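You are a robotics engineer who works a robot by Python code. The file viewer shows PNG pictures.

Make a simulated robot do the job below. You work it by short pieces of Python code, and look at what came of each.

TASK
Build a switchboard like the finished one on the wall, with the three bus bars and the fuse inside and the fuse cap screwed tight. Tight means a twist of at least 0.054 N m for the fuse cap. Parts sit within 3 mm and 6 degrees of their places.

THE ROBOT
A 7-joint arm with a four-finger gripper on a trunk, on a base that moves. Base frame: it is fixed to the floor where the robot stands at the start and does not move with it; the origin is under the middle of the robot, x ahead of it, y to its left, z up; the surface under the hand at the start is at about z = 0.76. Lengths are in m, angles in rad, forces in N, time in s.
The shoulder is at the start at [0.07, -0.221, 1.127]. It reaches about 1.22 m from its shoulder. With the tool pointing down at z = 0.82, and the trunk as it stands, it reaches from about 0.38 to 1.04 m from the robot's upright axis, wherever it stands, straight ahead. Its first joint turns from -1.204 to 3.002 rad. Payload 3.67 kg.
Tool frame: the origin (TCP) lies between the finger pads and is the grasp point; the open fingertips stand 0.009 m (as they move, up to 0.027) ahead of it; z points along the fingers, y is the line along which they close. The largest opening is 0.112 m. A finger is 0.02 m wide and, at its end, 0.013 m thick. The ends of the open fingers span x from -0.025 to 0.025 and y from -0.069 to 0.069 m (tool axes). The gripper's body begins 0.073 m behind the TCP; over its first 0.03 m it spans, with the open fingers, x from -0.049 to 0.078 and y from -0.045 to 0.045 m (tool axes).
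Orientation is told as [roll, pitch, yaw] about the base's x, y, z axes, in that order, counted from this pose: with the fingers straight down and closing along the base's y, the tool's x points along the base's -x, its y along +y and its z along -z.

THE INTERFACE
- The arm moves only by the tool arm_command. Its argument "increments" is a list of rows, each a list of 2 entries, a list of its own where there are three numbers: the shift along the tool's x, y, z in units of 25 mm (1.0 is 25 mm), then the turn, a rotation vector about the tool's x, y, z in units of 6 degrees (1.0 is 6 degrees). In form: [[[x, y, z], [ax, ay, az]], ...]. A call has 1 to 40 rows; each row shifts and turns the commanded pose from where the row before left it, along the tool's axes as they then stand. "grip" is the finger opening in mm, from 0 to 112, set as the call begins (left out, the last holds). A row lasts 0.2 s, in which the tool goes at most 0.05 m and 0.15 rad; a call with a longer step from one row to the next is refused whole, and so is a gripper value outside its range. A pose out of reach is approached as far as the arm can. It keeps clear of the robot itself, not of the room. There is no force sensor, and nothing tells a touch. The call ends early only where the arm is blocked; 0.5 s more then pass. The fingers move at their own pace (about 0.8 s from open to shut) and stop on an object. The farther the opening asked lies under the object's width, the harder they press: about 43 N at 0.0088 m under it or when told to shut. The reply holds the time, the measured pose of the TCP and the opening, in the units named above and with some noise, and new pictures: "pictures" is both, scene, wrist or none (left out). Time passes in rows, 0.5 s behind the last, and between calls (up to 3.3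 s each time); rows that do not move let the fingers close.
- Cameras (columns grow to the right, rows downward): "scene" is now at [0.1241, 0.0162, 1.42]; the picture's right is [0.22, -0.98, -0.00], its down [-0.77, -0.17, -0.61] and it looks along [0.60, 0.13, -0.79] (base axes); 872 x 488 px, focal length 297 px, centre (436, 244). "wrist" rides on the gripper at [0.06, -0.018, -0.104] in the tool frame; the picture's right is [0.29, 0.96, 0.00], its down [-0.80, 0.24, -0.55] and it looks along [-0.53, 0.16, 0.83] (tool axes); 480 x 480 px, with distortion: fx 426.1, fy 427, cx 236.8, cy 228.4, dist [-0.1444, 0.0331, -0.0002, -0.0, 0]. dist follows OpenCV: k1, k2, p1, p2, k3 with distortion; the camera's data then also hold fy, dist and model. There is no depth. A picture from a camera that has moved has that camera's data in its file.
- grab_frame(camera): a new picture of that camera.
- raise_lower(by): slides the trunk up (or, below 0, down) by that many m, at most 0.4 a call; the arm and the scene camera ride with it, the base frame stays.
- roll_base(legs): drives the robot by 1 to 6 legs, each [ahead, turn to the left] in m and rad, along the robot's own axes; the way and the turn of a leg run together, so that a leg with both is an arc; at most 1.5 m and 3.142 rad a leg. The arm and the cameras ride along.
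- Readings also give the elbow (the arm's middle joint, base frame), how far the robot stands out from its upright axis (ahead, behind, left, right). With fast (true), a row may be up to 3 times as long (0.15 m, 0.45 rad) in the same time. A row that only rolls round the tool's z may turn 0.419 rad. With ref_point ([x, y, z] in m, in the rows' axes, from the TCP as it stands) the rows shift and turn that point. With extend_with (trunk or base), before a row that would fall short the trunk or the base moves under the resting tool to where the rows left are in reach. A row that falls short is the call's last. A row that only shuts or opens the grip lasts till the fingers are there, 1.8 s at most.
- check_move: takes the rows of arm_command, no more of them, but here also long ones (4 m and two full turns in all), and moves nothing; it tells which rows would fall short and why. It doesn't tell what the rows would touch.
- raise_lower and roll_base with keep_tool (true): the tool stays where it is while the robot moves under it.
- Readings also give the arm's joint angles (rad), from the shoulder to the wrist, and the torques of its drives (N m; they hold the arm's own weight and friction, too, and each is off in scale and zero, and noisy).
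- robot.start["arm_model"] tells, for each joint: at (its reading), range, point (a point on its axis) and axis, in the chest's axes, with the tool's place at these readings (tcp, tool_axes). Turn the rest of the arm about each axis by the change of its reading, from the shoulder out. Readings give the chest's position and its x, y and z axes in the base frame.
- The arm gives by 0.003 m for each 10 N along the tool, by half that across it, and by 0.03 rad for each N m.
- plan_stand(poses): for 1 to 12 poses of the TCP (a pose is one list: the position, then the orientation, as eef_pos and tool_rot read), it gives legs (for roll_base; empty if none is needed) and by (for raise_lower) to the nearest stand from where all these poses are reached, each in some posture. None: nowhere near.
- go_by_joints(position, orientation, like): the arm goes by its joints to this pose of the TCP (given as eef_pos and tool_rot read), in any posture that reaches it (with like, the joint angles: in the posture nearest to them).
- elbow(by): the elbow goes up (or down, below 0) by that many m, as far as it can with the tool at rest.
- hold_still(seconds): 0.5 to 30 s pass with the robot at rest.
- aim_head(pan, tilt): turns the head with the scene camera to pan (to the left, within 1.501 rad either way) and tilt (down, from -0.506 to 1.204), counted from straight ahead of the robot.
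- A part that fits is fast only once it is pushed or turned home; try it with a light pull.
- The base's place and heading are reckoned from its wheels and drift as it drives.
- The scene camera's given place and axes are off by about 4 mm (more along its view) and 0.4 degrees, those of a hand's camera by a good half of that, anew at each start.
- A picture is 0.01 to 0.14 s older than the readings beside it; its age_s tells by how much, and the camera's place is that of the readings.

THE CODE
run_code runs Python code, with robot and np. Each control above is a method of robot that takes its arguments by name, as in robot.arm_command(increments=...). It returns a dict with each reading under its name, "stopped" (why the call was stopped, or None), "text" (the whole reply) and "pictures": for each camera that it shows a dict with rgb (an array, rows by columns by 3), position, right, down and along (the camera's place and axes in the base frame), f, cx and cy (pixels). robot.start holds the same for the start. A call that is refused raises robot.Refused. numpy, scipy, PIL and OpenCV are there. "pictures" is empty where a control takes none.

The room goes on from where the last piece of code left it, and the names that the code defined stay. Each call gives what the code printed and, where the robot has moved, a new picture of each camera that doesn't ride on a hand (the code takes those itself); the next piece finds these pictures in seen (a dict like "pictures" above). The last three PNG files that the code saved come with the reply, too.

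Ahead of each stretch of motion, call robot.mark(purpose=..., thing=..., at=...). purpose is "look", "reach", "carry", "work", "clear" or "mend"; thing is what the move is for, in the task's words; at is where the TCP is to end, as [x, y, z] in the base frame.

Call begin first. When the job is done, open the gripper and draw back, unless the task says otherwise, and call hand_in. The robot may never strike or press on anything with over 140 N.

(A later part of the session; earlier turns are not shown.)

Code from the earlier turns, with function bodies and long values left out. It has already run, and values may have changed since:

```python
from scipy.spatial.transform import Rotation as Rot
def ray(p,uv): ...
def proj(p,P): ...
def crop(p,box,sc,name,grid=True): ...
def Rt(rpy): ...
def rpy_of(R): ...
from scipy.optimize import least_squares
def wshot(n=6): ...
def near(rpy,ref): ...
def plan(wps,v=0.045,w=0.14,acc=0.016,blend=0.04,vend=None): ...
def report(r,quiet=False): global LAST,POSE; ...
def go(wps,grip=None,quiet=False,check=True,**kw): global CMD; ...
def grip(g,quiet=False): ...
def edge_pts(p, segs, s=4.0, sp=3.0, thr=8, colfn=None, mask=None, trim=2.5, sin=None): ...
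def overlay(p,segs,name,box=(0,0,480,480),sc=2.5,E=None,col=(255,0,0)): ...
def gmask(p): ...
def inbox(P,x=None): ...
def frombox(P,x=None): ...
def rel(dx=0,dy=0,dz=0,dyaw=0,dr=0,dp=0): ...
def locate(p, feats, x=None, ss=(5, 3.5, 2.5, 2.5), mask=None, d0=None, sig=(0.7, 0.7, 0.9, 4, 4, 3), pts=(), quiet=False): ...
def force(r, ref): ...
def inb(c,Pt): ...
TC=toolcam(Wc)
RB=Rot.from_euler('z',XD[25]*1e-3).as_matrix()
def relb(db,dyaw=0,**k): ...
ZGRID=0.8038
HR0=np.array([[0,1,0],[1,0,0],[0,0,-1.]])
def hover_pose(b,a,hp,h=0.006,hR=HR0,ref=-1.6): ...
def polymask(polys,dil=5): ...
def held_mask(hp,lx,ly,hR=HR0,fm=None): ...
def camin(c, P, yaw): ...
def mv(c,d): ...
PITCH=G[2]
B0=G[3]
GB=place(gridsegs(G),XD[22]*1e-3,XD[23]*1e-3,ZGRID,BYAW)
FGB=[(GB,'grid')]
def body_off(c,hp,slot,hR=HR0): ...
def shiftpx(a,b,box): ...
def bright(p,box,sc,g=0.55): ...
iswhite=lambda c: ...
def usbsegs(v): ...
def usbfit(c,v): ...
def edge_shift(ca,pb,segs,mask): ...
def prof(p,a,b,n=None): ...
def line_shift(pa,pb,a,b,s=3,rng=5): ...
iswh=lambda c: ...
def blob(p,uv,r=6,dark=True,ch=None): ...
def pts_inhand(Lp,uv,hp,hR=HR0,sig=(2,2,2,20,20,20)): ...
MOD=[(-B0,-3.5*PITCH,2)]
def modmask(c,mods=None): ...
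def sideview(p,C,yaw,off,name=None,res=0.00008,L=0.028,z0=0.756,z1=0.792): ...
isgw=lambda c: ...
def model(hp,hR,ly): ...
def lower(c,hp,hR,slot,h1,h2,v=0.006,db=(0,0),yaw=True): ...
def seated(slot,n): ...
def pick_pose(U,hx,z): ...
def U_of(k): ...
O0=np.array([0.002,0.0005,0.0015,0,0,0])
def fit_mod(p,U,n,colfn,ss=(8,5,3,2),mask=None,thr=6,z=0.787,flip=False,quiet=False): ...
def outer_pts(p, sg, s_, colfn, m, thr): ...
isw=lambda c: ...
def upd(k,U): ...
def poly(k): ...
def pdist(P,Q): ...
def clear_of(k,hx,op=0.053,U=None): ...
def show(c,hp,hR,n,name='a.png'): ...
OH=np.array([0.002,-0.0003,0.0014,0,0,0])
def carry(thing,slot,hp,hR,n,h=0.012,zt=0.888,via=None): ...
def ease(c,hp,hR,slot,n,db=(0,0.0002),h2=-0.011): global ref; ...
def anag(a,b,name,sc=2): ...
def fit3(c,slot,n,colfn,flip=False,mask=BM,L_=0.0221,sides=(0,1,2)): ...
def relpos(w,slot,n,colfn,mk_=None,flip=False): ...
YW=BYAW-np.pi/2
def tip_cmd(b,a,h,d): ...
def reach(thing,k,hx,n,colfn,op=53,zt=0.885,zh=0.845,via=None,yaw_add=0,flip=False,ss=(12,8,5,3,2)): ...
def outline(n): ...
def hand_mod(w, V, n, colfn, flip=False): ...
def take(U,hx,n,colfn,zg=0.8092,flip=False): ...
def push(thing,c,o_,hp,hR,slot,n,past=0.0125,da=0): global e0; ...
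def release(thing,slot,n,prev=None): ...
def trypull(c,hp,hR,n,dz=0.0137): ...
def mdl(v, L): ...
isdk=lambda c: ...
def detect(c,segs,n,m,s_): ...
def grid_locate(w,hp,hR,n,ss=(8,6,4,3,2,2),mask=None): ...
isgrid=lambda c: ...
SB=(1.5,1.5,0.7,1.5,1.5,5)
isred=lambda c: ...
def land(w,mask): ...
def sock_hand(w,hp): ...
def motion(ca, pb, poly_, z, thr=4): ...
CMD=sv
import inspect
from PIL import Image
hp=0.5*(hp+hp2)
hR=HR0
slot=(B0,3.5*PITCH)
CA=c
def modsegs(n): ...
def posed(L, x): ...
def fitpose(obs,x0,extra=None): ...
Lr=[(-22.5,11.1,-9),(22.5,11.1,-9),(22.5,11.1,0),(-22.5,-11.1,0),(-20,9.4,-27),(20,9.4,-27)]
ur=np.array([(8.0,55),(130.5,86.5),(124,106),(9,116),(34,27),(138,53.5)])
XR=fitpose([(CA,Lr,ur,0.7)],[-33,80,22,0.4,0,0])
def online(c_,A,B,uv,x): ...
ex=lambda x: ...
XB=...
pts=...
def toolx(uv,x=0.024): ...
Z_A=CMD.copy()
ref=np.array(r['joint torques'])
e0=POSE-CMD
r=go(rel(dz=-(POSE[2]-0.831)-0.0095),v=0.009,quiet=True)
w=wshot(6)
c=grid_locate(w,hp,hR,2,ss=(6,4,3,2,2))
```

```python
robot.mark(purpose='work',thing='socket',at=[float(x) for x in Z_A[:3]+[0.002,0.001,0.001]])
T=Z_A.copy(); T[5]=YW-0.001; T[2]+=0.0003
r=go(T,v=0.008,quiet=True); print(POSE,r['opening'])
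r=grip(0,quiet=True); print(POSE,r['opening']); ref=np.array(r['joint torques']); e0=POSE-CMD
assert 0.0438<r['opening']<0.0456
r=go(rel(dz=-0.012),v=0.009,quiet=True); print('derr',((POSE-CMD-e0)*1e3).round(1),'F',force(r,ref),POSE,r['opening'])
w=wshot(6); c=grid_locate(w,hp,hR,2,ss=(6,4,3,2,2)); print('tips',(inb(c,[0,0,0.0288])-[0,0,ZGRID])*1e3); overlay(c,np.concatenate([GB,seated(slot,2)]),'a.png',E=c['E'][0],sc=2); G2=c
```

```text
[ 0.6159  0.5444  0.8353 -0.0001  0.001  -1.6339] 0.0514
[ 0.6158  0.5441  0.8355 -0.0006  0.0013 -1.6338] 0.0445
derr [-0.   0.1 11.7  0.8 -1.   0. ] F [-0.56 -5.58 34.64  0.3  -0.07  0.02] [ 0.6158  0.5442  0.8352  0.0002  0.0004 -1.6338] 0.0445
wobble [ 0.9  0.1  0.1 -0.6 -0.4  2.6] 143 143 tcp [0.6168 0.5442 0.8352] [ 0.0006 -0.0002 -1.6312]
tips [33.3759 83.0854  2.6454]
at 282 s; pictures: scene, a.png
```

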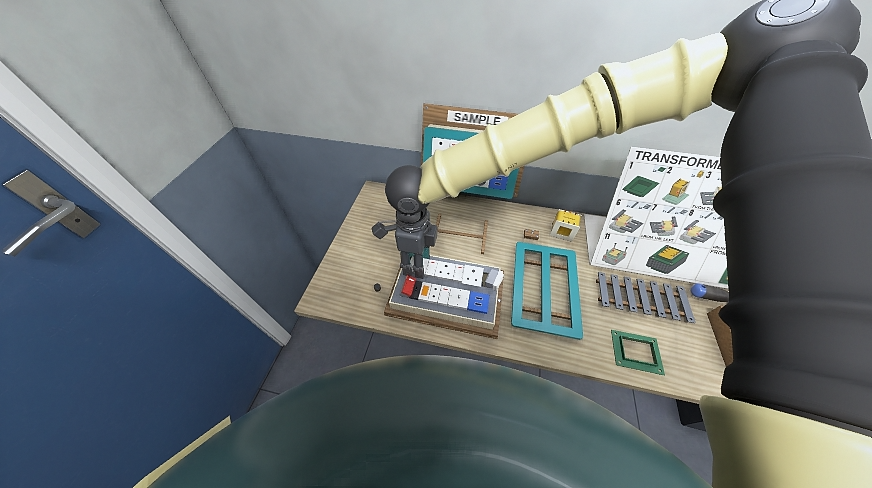

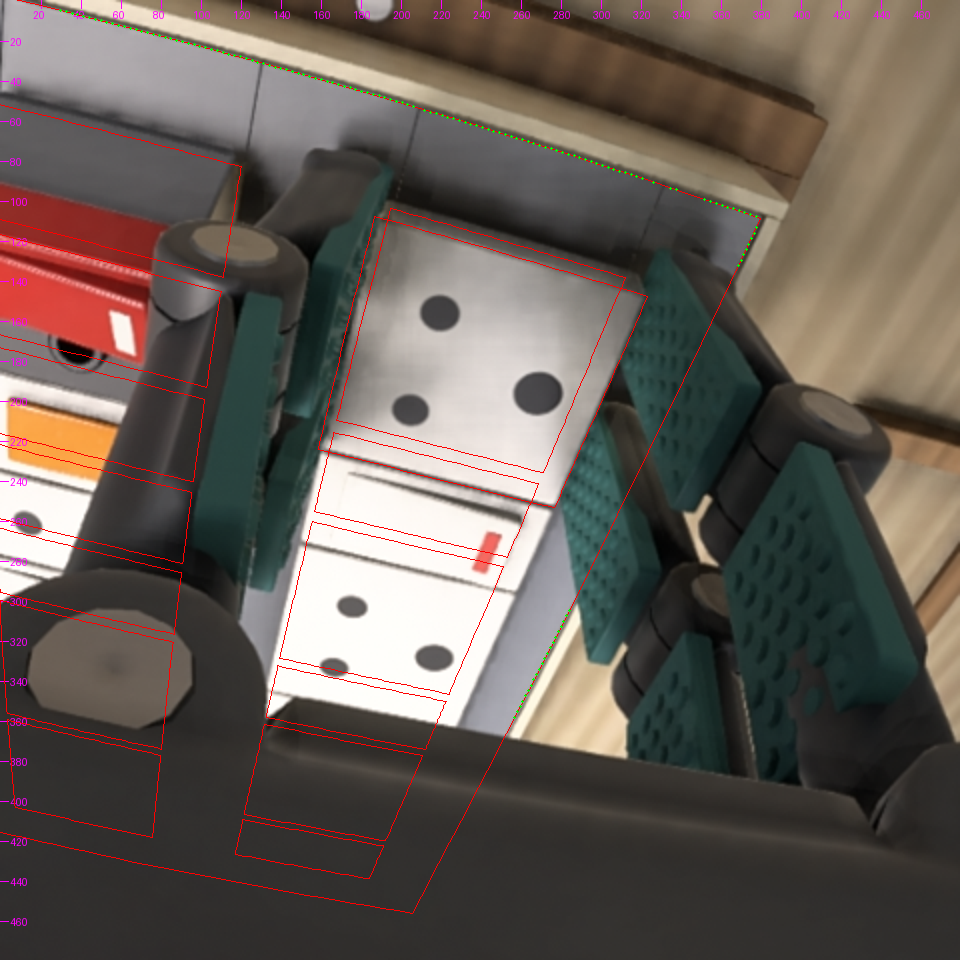

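```python
def ztip(g): return np.interp(g,[0,0.0136,0.0365,0.045,0.052,0.07,0.09,0.112],[0.0275,0.0289,0.0294,0.0288,0.028,0.025,0.02,0.011])
def hand_boxes(g):
    zt=ztip(g); B={}
    for s_ in(-1,1):
        for p_ in(-1,1):
            B[('f',s_,p_)]=(np.array([p_*0.015,s_*(g/2+0.00665),zt-0.0185]),np.array([0.010,0.00665,0.0185]))
            B[('k',s_,p_)]=(np.array([p_*0.015,s_*(g/2+0.0125),zt-0.047]),np.array([0.0105,0.010,0.010]))
            B[('p',s_,p_)]=(np.array([p_*0.015,s_*(g/4+0.022),-0.05]),np.array([0.0105,0.012+abs(g/4-0.01),0.023]))
    B['body']=(np.array([0,0,-0.125]),np.array([0.030,0.046,0.052])); B['blk']=(np.array([-0.025,0,-0.11]),np.array([0.025,0.02,0.037]))
    B['cam']=(np.array([0.068,-0.021,-0.115]),np.array([0.02,0.02,0.02])); B['wr']=(np.array([0,0,-0.22]),np.array([0.045,0.045,0.05]))
    return B
def sdbox(P,c,h): 
    q=np.abs(P-c)-h; return np.linalg.norm(np.maximum(q,0),axis=-1)+np.minimum(q.max(-1),0)
def edgepts(c,h,n=9):
    u=np.linspace(-1,1,n); out=[]
    for ax in range(3):
        for s1 in(-1,1):
            for s2 in(-1,1):
                P=np.zeros((n,3)); P[:,ax]=u; P[:,(ax+1)%3]=s1; P[:,(ax+2)%3]=s2; out.append(P)
    return np.concatenate(out)*h+c
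def obb_d(A,B):  # each (R,t,h)
    PA=edgepts(0,A[2])@A[0].T+A[1]; PB=edgepts(0,B[2])@B[0].T+B[1]
    return min(sdbox((PA-B[1])@B[0],0,B[2]).min(),sdbox((PB-A[1])@A[0],0,A[2]).min())
def mod_obb(x,n,rock=False):
    R=RB@Rot.from_rotvec(x[3:]).as_matrix(); ly=n*PITCH-0.0003
    L=[(R,posed([0,0,-0.0045],x),np.array([0.0225,ly/2,0.0045])),(R,posed([0,0,-0.018],x),np.array([0.02,ly/2-0.0017,0.009]))]
    if rock: L.append((R,posed([0,0,0.0015],x),np.array([0.0165,0.008,0.0015])))
    return L
def seatx(b,a): return np.array([b*1e3,a*1e3,9.2,0,0,0.])
OBS={}
for nm,b,a,n,rk in [('usb',-1,-3.5,2,0),('reg',-1,-1.5,2,0),('sw0',-1,0,1,1),('2pin',-1,1,1,0),('lamp',-1,2,1,1),('holder',-1,3,1,0),('sA',1,3.5,2,0),('sw45',1,2,1,1),('sC',1,0.5,2,0),('sw22',1,-1,1,1)]:
    OBS[nm]=mod_obb(seatx(b*B0,a*PITCH),n,rk)
OBS['shaft']=[(RB,frombox([-B0,-0.0340,ZGRID+0.0142]),np.array([0.003,0.003,0.005]))]
OBS['collar']=[(RB,frombox([-B0,0.0675,ZGRID+0.0107]),np.array([0.0048,0.0048,0.0017]))]
OBS['box']=[(RB,frombox([0,0,(ZGRID+0.76)/2]),np.array([0.0755,0.1205,(ZGRID-0.76)/2]))]
OBS['table']=[(np.eye(3),np.array([0.65,0.2,0.74]),np.array([0.35,0.7,0.02]))]
OBS['red']=mod_obb(XR,1,True); OBS['sB']=mod_obb(XB,2)
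def clear(Q,g,skip=(),lim=0.006,held=None,obs=None):
    obs=OBS if obs is None else obs; out={}
    for i,q in enumerate(np.atleast_2d(Q)):
        R=Rt(q[3:]); HB=[(k,(R,q[:3]+R@c_,h_)) for k,(c_,h_) in hand_boxes(g).items()]
        if held is not None: HB+=[(('held',j),(R@r_,q[:3]+R@c_,h_)) for j,(r_,c_,h_) in enumerate(held)]
        for k,A in HB:
            for nm,Ls in obs.items():
                if nm in skip: continue
                for B_ in Ls:
                    if sdbox((A[1]-B_[1])@B_[0],0,B_[2])-np.linalg.norm(A[2])>lim: continue
                    d=obb_d(A,B_)
                    if d<lim and d*1e3<out.get(nm,(99,))[0]: out[nm]=(round(d*1e3,1),k,i)
    return out
def tool_at(x,hp,hR=HR0,ref=-1.6,back=0):
    R=RB@Rot.from_rotvec(x[3:]).as_matrix()@hR.T; return np.r_[posed([0,0,0],x)-R@(np.array(hp)+[0,0,back]),near(rpy_of(R),ref)]
def dense(wps,**k): 
    Q=plan(wps,**k); t=np.linspace(0,len(Q)-1,3*len(Q)); return np.array([np.interp(t,np.arange(len(Q)),Q[:,j]) for j in range(6)]).T
hpR=np.array([-0.0160,0,0.0222]); XR0=XR.copy(); XR0[4:]=0
TG=tool_at(XR0,hpR); TH=tool_at(XR0,hpR,back=0.020); print(TG,TH,np.abs(GB.reshape(-1,3)[:,2]).max(),np.abs(inbox(GB.reshape(-1,3))).max(0))
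print(clear(TG,0.052)); 
sv=CMD.copy(); CMD=rel(dz=0.011+0.014); up=rel(dz=0.03); up[2]=0.874
mid=TH.copy(); mid[2]+=0.012
Q=dense([up,mid-O0,TH-O0],blend=0.015); print(len(Q)//3,clear(Q[3:]+O0,0.052,lim=0.009)); CMD=sv
```

```text
[ 0.5499  0.5487  0.8531  0.      0.5319 -1.633 ] [ 0.5492  0.5386  0.8704  0.      0.5319 -1.633 ] 0.8038 [0.0713 0.1166 0.8038]
{'holder': (np.float64(4.3), ('f', 1, -1), 0), 'red': (np.float64(3.5), ('f', 1, -1), 0), 'sA': (np.float64(5.9), ('f', 1, -1), 0)}
10 {'red': (np.float64(5.5), ('f', -1, 1), 1)}
at 282 s; pictures: none, as the robot has not moved
```

```python
robot.mark(purpose='clear',thing='socket',at=[float(x) for x in POSE[:3]+[0,0,0.015]])
r=go(rel(dz=0.0112),v=0.009,quiet=True); print(force(r,ref))
r=grip(52,quiet=True)
r=go(rel(dz=0.014),v=0.009,quiet=True); print(POSE,r['opening'])
MOD.append((slot[0],slot[1],2))
robot.mark(purpose='mend',thing='red switch',at=[float(x) for x in TG[:3]])
up=rel(); up[2]=0.874
r=go([up,mid-O0,TH-O0],blend=0.015,v=0.03,quiet=True); print('err',((POSE-CMD)*1e3).round(1),r['joint angles'])
w=wshot(6); G3=w
overlay(w,np.concatenate([GB,posed(modsegs(1),XR0)]),'a.png',sc=2,col=(0,255,0))
```

```text
[ 0.72 -2.44  2.46 -0.11  0.17  0.13]
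[ 0.6167  0.5456  0.848  -0.0012  0.0002 -1.6313] 0.0518
err [ 2.1  0.3  2.6  2.3  4.5 -1.7] [1.831, 0.421, 1.169, 2.356, 1.279, 0.703, 0.478]
at 286 s; pictures: scene, a.png
```

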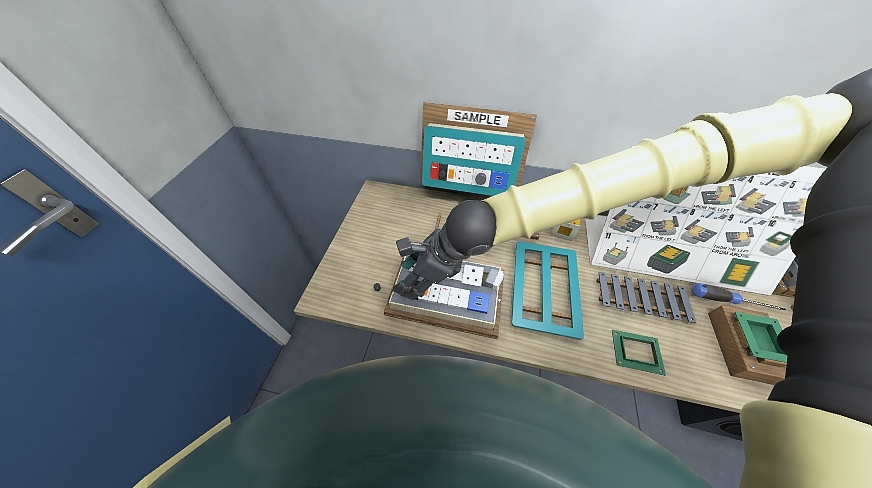

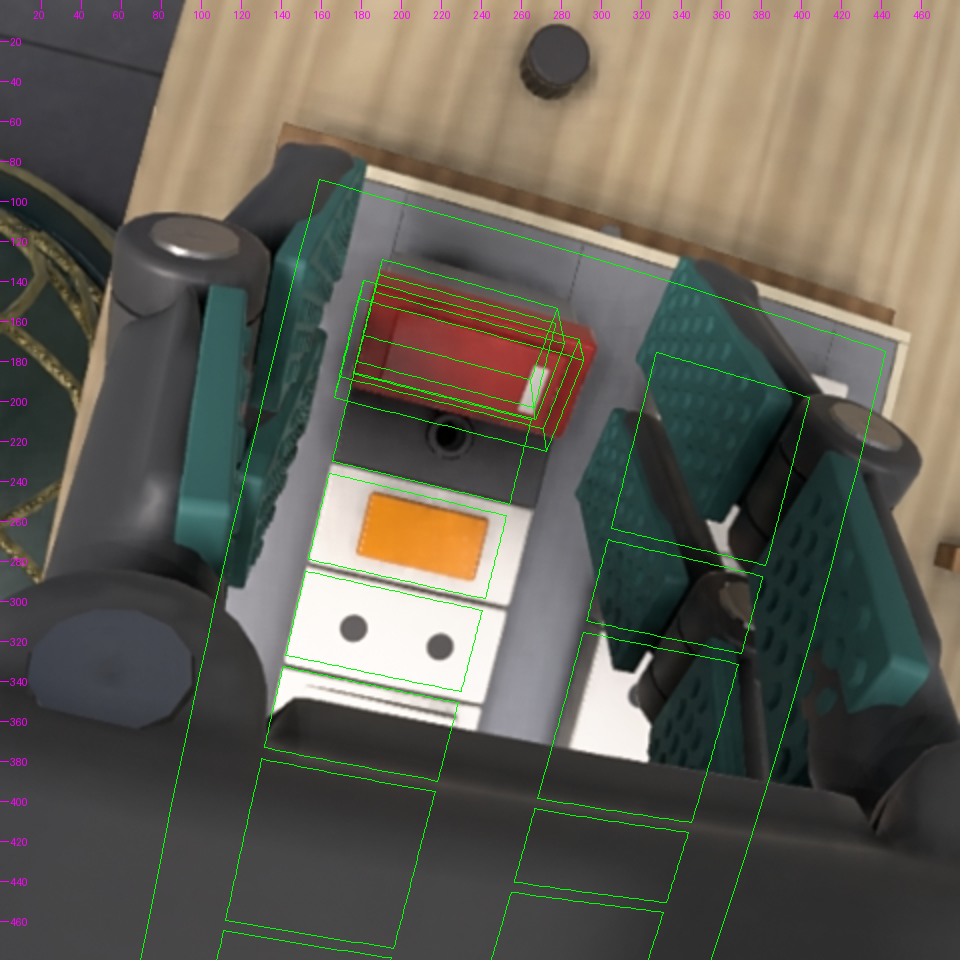

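```python
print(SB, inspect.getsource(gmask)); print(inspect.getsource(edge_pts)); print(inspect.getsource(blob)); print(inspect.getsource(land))
crop(G3,(150,90,330,270),7,'a.png')
Image.fromarray(bright(G3,(230,0,330,70),12,g=0.6)).save('b.png')
```

```text
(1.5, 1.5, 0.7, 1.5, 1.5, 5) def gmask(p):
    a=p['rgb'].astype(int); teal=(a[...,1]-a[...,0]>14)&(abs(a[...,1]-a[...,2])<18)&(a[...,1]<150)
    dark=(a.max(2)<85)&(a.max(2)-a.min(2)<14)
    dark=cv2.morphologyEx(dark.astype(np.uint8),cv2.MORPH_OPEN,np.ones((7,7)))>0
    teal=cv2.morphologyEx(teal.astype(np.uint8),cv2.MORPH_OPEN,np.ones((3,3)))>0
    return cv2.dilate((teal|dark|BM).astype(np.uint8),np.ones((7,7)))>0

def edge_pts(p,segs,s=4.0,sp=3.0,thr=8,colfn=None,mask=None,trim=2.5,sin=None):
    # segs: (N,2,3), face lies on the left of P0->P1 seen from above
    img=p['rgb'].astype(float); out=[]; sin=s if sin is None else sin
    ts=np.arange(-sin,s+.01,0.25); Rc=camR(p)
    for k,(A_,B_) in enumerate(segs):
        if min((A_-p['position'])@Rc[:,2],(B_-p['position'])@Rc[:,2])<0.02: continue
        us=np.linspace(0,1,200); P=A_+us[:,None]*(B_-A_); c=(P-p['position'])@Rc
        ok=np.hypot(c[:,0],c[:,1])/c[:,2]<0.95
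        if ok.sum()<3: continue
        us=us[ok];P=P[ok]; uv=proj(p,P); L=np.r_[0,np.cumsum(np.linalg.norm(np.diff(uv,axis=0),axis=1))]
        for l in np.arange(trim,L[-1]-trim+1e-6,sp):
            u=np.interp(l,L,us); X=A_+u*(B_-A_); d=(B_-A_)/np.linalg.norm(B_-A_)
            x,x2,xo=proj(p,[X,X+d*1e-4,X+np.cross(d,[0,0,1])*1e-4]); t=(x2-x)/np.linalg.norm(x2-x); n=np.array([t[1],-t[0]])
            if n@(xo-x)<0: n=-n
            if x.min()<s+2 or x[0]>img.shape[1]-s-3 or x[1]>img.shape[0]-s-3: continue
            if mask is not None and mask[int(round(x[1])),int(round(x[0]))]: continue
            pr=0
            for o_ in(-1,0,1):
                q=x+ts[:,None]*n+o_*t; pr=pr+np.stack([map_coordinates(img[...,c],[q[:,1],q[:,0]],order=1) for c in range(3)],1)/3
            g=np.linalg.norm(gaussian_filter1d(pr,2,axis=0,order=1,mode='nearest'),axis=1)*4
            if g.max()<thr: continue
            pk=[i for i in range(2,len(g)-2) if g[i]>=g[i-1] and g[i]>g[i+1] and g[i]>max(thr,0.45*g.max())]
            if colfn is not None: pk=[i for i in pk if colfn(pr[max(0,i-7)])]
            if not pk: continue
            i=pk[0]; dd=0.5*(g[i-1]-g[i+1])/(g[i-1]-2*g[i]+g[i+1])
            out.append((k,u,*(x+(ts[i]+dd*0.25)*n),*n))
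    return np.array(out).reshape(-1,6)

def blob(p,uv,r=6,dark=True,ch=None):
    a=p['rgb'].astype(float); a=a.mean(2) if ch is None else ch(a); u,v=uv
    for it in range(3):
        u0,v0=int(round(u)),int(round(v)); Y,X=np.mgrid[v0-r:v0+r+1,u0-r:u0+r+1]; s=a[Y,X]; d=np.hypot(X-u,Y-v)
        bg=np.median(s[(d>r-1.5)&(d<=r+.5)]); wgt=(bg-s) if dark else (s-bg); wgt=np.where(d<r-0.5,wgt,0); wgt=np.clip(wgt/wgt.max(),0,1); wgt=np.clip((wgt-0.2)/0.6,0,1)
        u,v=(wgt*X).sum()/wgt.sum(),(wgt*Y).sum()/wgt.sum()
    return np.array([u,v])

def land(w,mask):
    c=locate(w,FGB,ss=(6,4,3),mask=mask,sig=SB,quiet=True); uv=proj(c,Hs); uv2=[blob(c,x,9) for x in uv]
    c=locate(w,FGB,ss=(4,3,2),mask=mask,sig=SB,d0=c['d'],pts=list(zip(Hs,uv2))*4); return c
at 286 s; pictures: a.png, b.png
```

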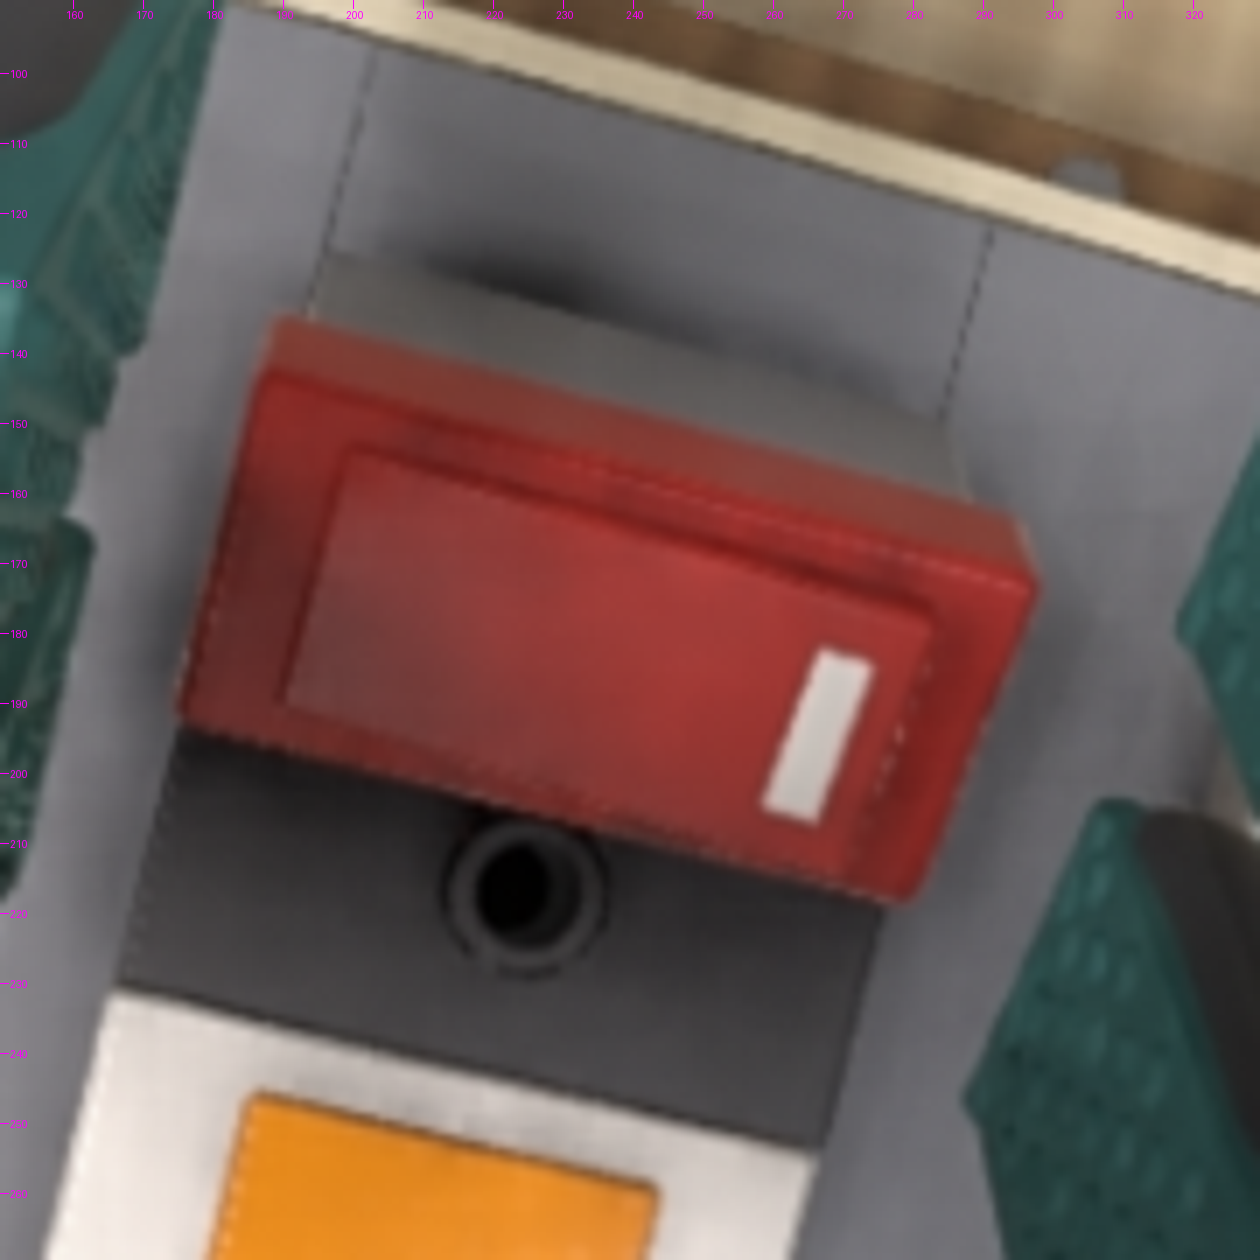

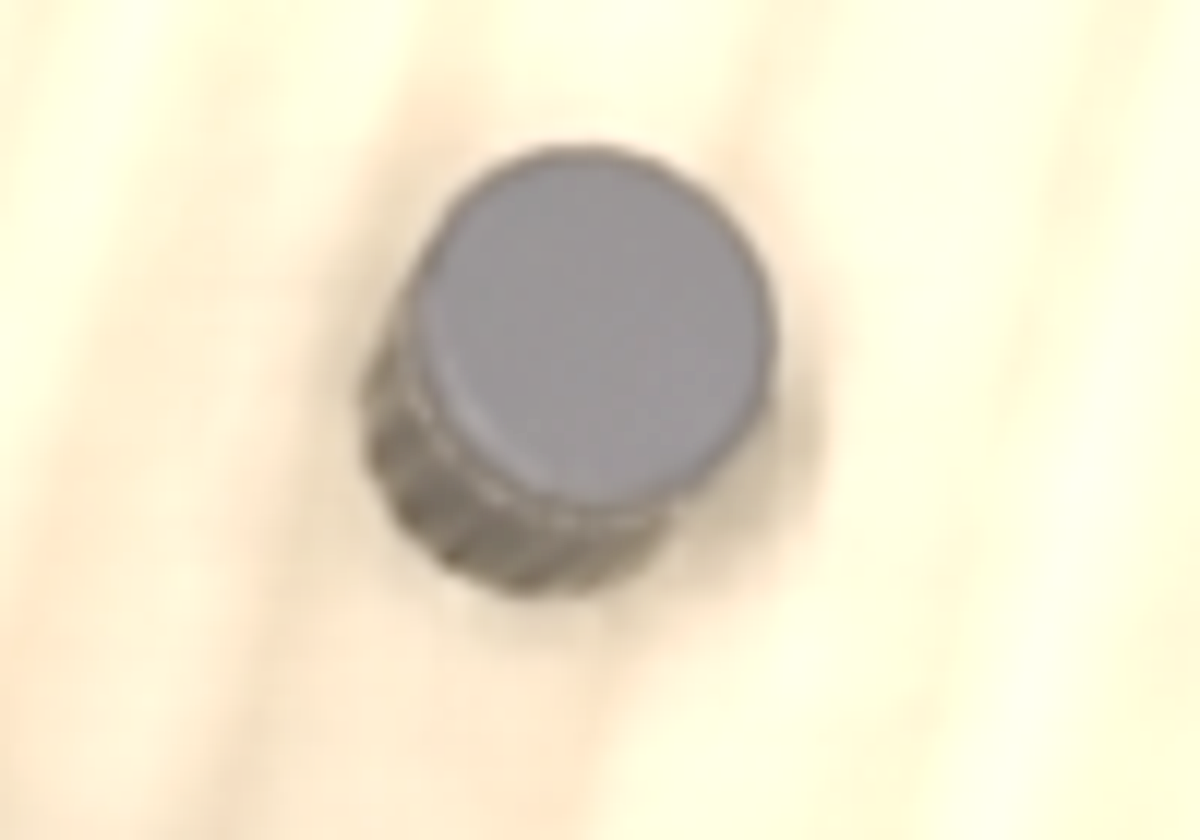

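```python
def fb(b,a,h): return frombox([b*1e-3,a*1e-3,ZGRID+h*1e-3])
SW=(3,3,2,8,8,8)
pts_=[(fb(-55.5,56.25,9.2),np.array([165,230.5])),(fb(-10.5,56.25,9.2),np.array([266.5,254.5]))]
c0=locate(G3,FGB,ss=(6,4,3,2),mask=gmask(G3)|modmask(G3),sig=SW,pts=pts_*3)
def redpts(): return [(22.5,11.1,0),(22.5,-11.1,0),(-22.5,-11.1,0),(-22.5,11.1,-9),(22.5,11.1,-9),(-20,9.4,-27),(20,9.4,-27)]
ur2=np.array([(298.5,173),(280,219.8),(174,193),(189,134),(295,163.5),(196.5,125),(284.5,150)])
XR=fitpose([(CA,Lr,ur,1.0),(c0,redpts(),ur2,0.7)],XR)
overlay(c0,np.concatenate([GB,posed(modsegs(1),XR)]+[seated((b,a),n) for b,a,n in MOD]),'a.png',sc=2.5,col=(0,255,0),E=c0['E'][0])
hp_now=c0['R'].T@(posed([0,0,0],XR)-c0['t']); print(hp_now*1e3,Rot.from_matrix(HR0.T@c0['R'].T@RB@Rot.from_rotvec(XR[3:]).as_matrix()).as_rotvec()*1e3)
```

```text
wobble [ -2.    3.2   1.  -20.8   1.2  -6.2] [('grid', 3, 0.62)] tcp [0.5478 0.5376 0.8701] [ 0.0025  0.5156 -1.6408]
pose [-33.4  81.7  23.3] [28.5 -0.5 -0. ] sd [0.1 0.1 0.3 0.6 0.5 0.3] res [-1.1 -0.9  1.5 -0.8  0.7 -1.9 -0.4 -0.9  0.9  0.6  0.6  0.6  0.9  0.9  0.2  1.5 -2.1  1.  -2.4  0.2  1.9  0.7 -0.2 -0.6  0.4 -1.3]
[-13.0564   1.5613  42.1117] [-18.6938  -1.7346   8.5437]
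at 286 s; pictures: a.png
```

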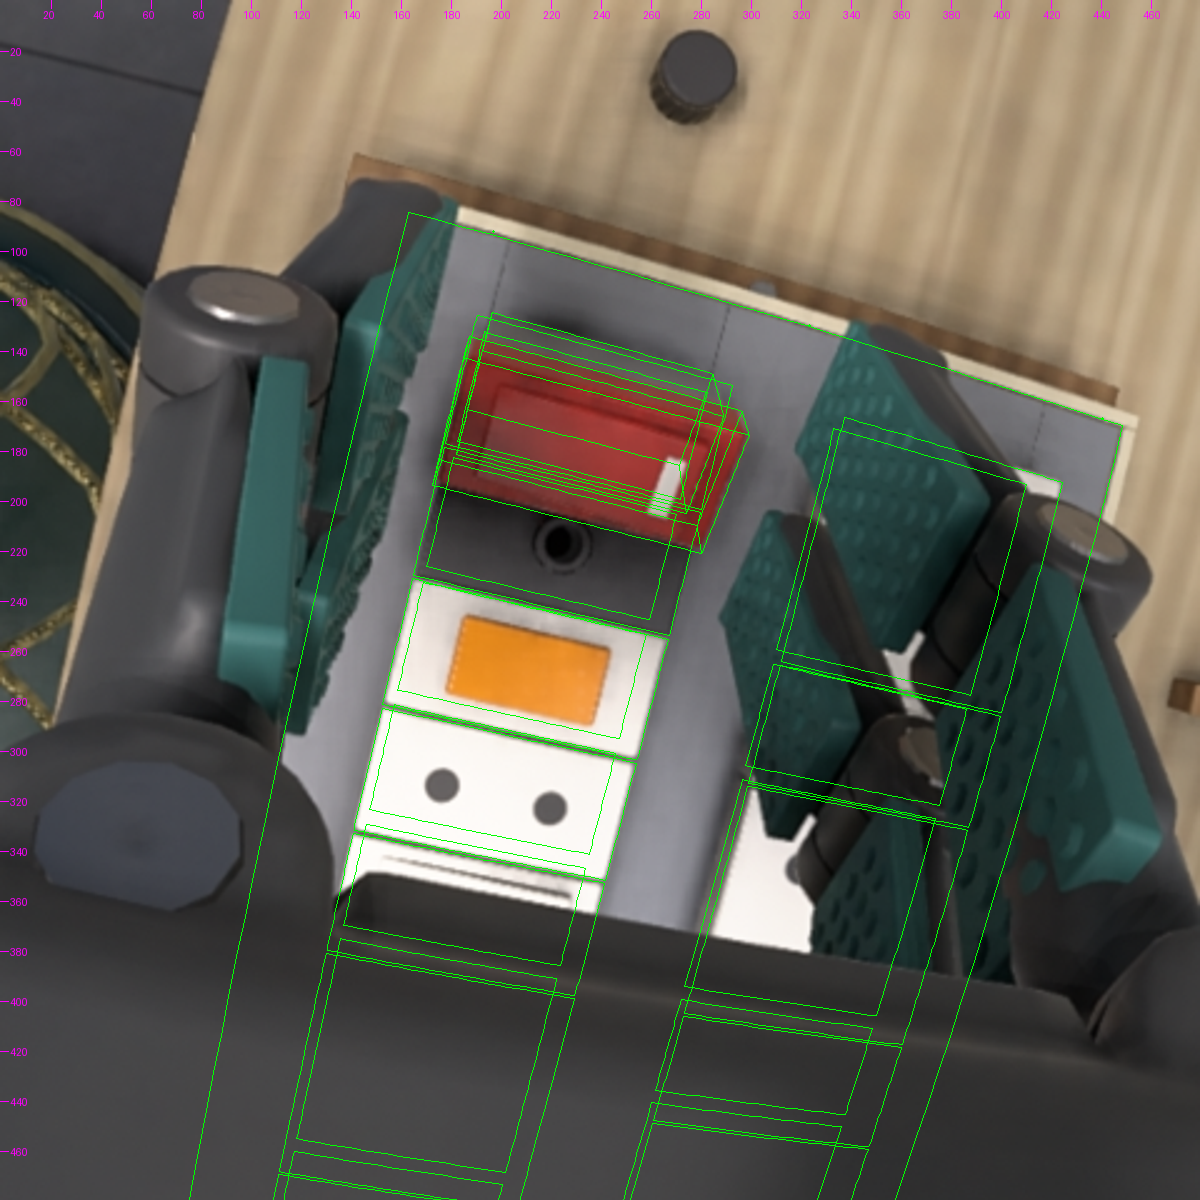

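```python
dl=hp_now-hpR; Rm=c0['R']; T=CMD.copy(); T[:3]+=Rm@dl; T[4]-=0.010; T[5]+=0.004
Tm=CMD.copy(); Tm[:3]+=Rm@(dl*[1,1,0.35]); Tm[3:]=T[3:]
r=go([Tm,T],v=0.012,blend=0.004,quiet=True); print(POSE); ref=np.array(r['joint torques'])
r=grip(0,quiet=True); print(r['opening'],POSE,force(r,ref))
w=wshot(6); G4=w; crop(w,(150,90,330,270),7,'a.png'); overlay(TCw:=dict(TC,rgb=w['rgb']),model(hpR,HR0,PITCH-0.0003),'b.png',box=(100,60,400,360),sc=3,col=(0,255,0))
```

```text
[ 0.5516  0.5515  0.856   0.0059  0.5286 -1.633 ]
0.0445 [ 0.5525  0.5507  0.8559  0.0052  0.5305 -1.6216] [-0.54  1.35  2.32  0.07 -0.1  -0.03]
at 288 s; pictures: scene, a.png, b.png
```

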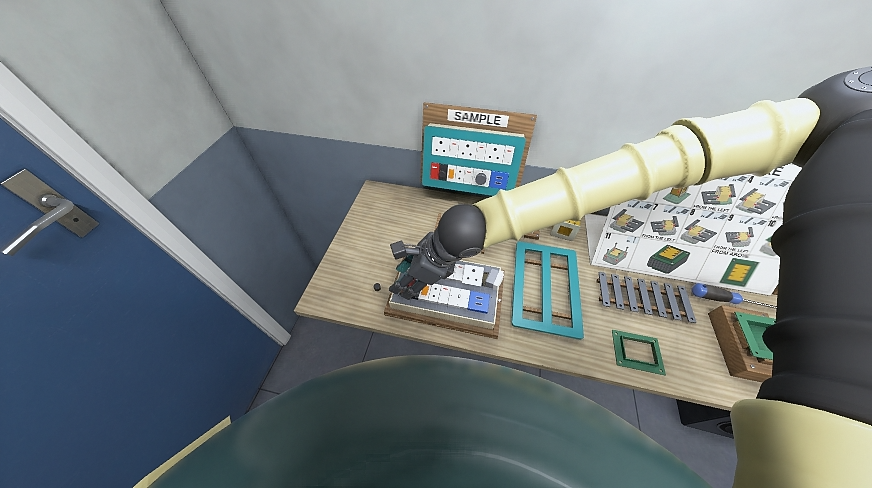

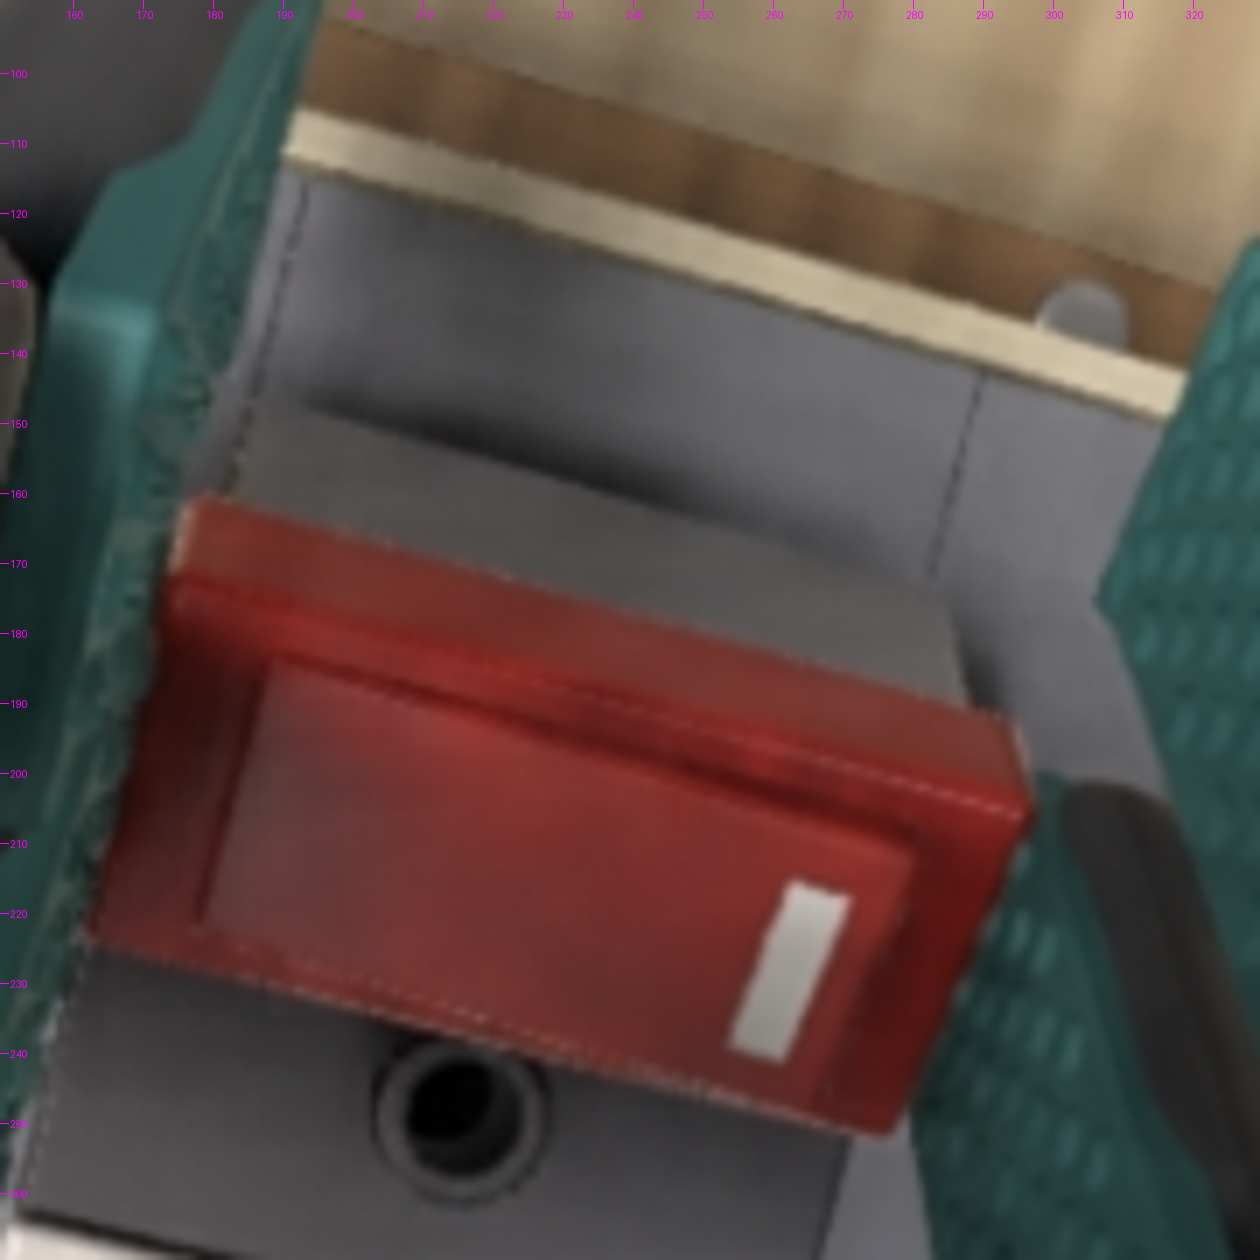

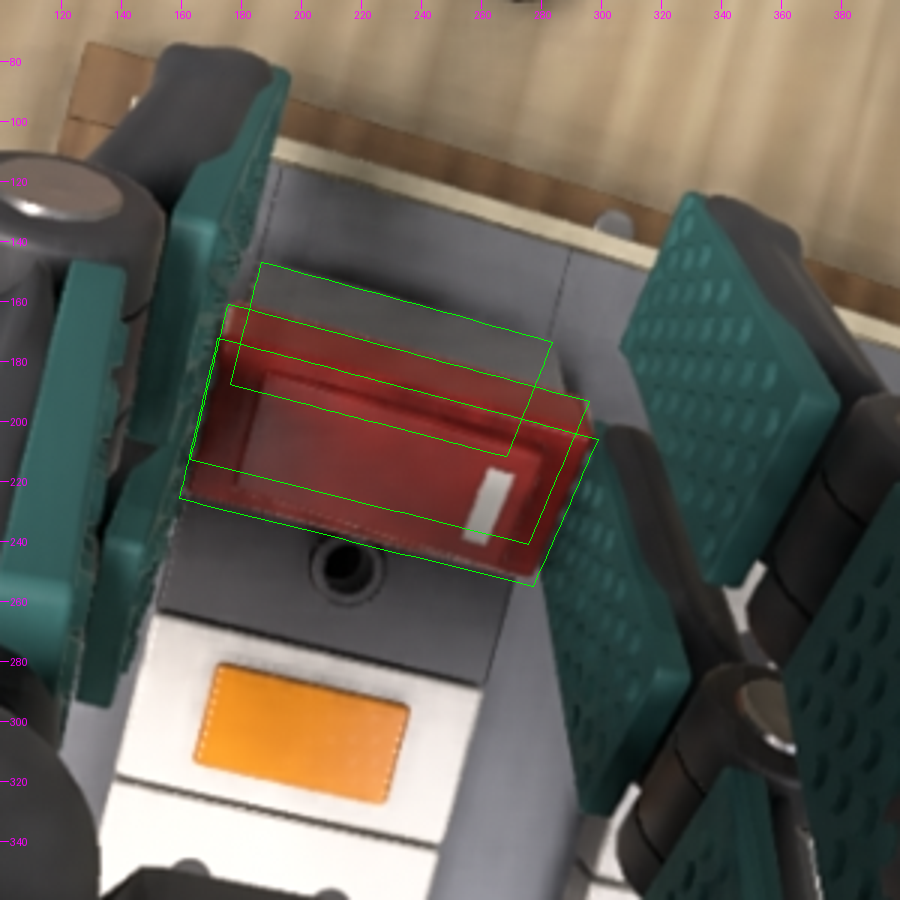

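```python
def inhand_fit(Lp,uv,hp,hR,sig=(2,2,0.6,60,10,10),s_=0.6):
    f=lambda d:np.r_[((proj(TC,np.array(Lp)*1e-3@(hR@Rot.from_rotvec(d[3:]*1e-3).as_matrix()).T+hp+d[:3]*1e-3)-uv)/s_).ravel(),d/sig]
    o=least_squares(f,np.zeros(6)); print('d',o.x.round(2),'res',(o.fun[:-6]*s_).round(1)); return hp+o.x[:3]*1e-3,hR@Rot.from_rotvec(o.x[3:]*1e-3).as_matrix()
Lp=[(22.2,10.9,-0.2),(22.2,-10.9,-0.2),(-22.2,-10.9,-0.2),(-22.2,10.9,-8.8),(22.2,10.9,-8.8),(-19.8,9.2,-26.8),(19.8,9.2,-26.8)]
hp,hR=inhand_fit(Lp,np.array([(297.5,205),(277,252.5),(161.5,224.5),(176.5,159.5),(294,192),(186,146.5),(283.5,173)]),hpR,HR0)
print(hp*1e3)
hR=HR0@Rot.from_rotvec([Rot.from_matrix(HR0.T@hR).as_rotvec()[0],0,0]).as_matrix(); hp[1]=0
slot=(-B0,4*PITCH)
def heldmod(hp,hR,n): 
    ly=n*PITCH-0.0003; return [(hR,hp+hR@[0,0,-0.0045],np.array([0.0225,ly/2,0.0045])),(hR,hp+hR@[0,0,-0.018],np.array([0.02,ly/2-0.0017,0.009]))]
# true pose now, from the red's place
Tnow=tool_at(XR,hp,hR); Eo=Tnow-CMD; print('offset now',Eo*1e3)
H=hover_pose(*slot,hp,h=0.005,hR=hR,ref=-1.6); print(H,Tnow)
def modpath(u):  # body bottom centre moves, tilt unwinds
    b0=inbox(posed([0,0,-0.027],XR)); b1=np.array([slot[0],slot[1],ZGRID+0.005]); th=XR[3]*(1-u)
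    bc=b0+(b1-b0)*u+[0,0,0.007*np.sin(np.pi*min(1,u*1.0))**0.6]
    Rr=Rot.from_rotvec([th,0,0]).as_matrix(); fc=bc+Rr@[0,0,0.027]
    return np.r_[(fc-[0,0,ZGRID])*1e3,th,0,0]
us=[0.1,0.3,0.55,0.8,1]
W=[tool_at(modpath(u),hp,hR) for u in us]
for u,q in zip(us,W): print(u,q.round(4),clear(q,0.0445,skip=('red',),held=heldmod(hp,hR,1),lim=0.005))
```

```text
d [ 0.39 -0.08  0.34 -1.92  2.9   1.19] res [ 0.3 -0.6 -0.1 -0.1 -1.  -0.5 -0.3  1.   1.   0.4  0.9  0.  -0.7 -0.2]
[-15.6091  -0.0815  22.5448]
offset now [  0.3405  -0.4828   1.3306   8.9011 -23.1047  -2.1386]
[ 0.5522  0.5705  0.8584  0.      0.0019 -1.633 ] [ 0.5501  0.5498  0.8543  0.0089  0.4988 -1.6311]
0.1 [ 0.5506  0.5519  0.8588  0.      0.4491 -1.633 ] {'collar': (np.float64(4.7), ('held', 0), 0), 'holder': (np.float64(2.1), ('held', 1), 0), 'box': (np.float64(-0.5), ('held', 1), 0)}
0.3 [ 0.5509  0.5561  0.863   0.      0.3497 -1.633 ] {'holder': (np.float64(3.7), ('held', 1), 0), 'box': (np.float64(4.1), ('held', 1), 0)}
0.55 [ 0.5513  0.5614  0.8651  0.      0.2255 -1.633 ] {'holder': (np.float64(3.8), ('held', 1), 0)}
0.8 [ 0.5517  0.5666  0.8637  0.      0.1013 -1.633 ] {'holder': (np.float64(2.8), ('held', 1), 0)}
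1 [ 0.5519  0.5707  0.8584  0.      0.0019 -1.633 ] {'holder': (np.float64(2.0), ('held', 1), 0)}
at 288 s; pictures: none, as the robot has not moved
```

```python
robot.mark(purpose='mend',thing='red switch',at=[float(x) for x in hover_pose(*slot,hp,h=-0.018,hR=hR)[:3]])
wps=[q-(Eo*(1-u)+OH*u) for u,q in zip(us,W)]; wps[-1][2]+=0.002; wps[-2][2]+=0.001
r=go(wps,v=0.02,w=0.09,blend=0.02,quiet=True); print('err',((POSE-CMD)*1e3).round(1),'open',r['opening'])
MOD[:]=[m for m in MOD if not (m[0]<0 and m[1]>0.08)]
w=wshot(6); c=grid_locate(w,hp,hR,1); body_off(c,hp,slot,hR=hR); show(c,hp,hR,1); G5=c
```

```text
err [ 1.8 -0.5  1.4  3.8  1.  -1.4] open 0.0445
wobble [-3.9  1.8  3.4  0.3 -0.2 -3.4] 71 67 tcp [0.5479 0.5724 0.8638] [ 0.0041  0.0033 -1.6377]
body off mm [-4.    1.55 10.38] rot mrad [ 1.3 -4.1 -4.8]
at 290 s; pictures: scene, a.png
```

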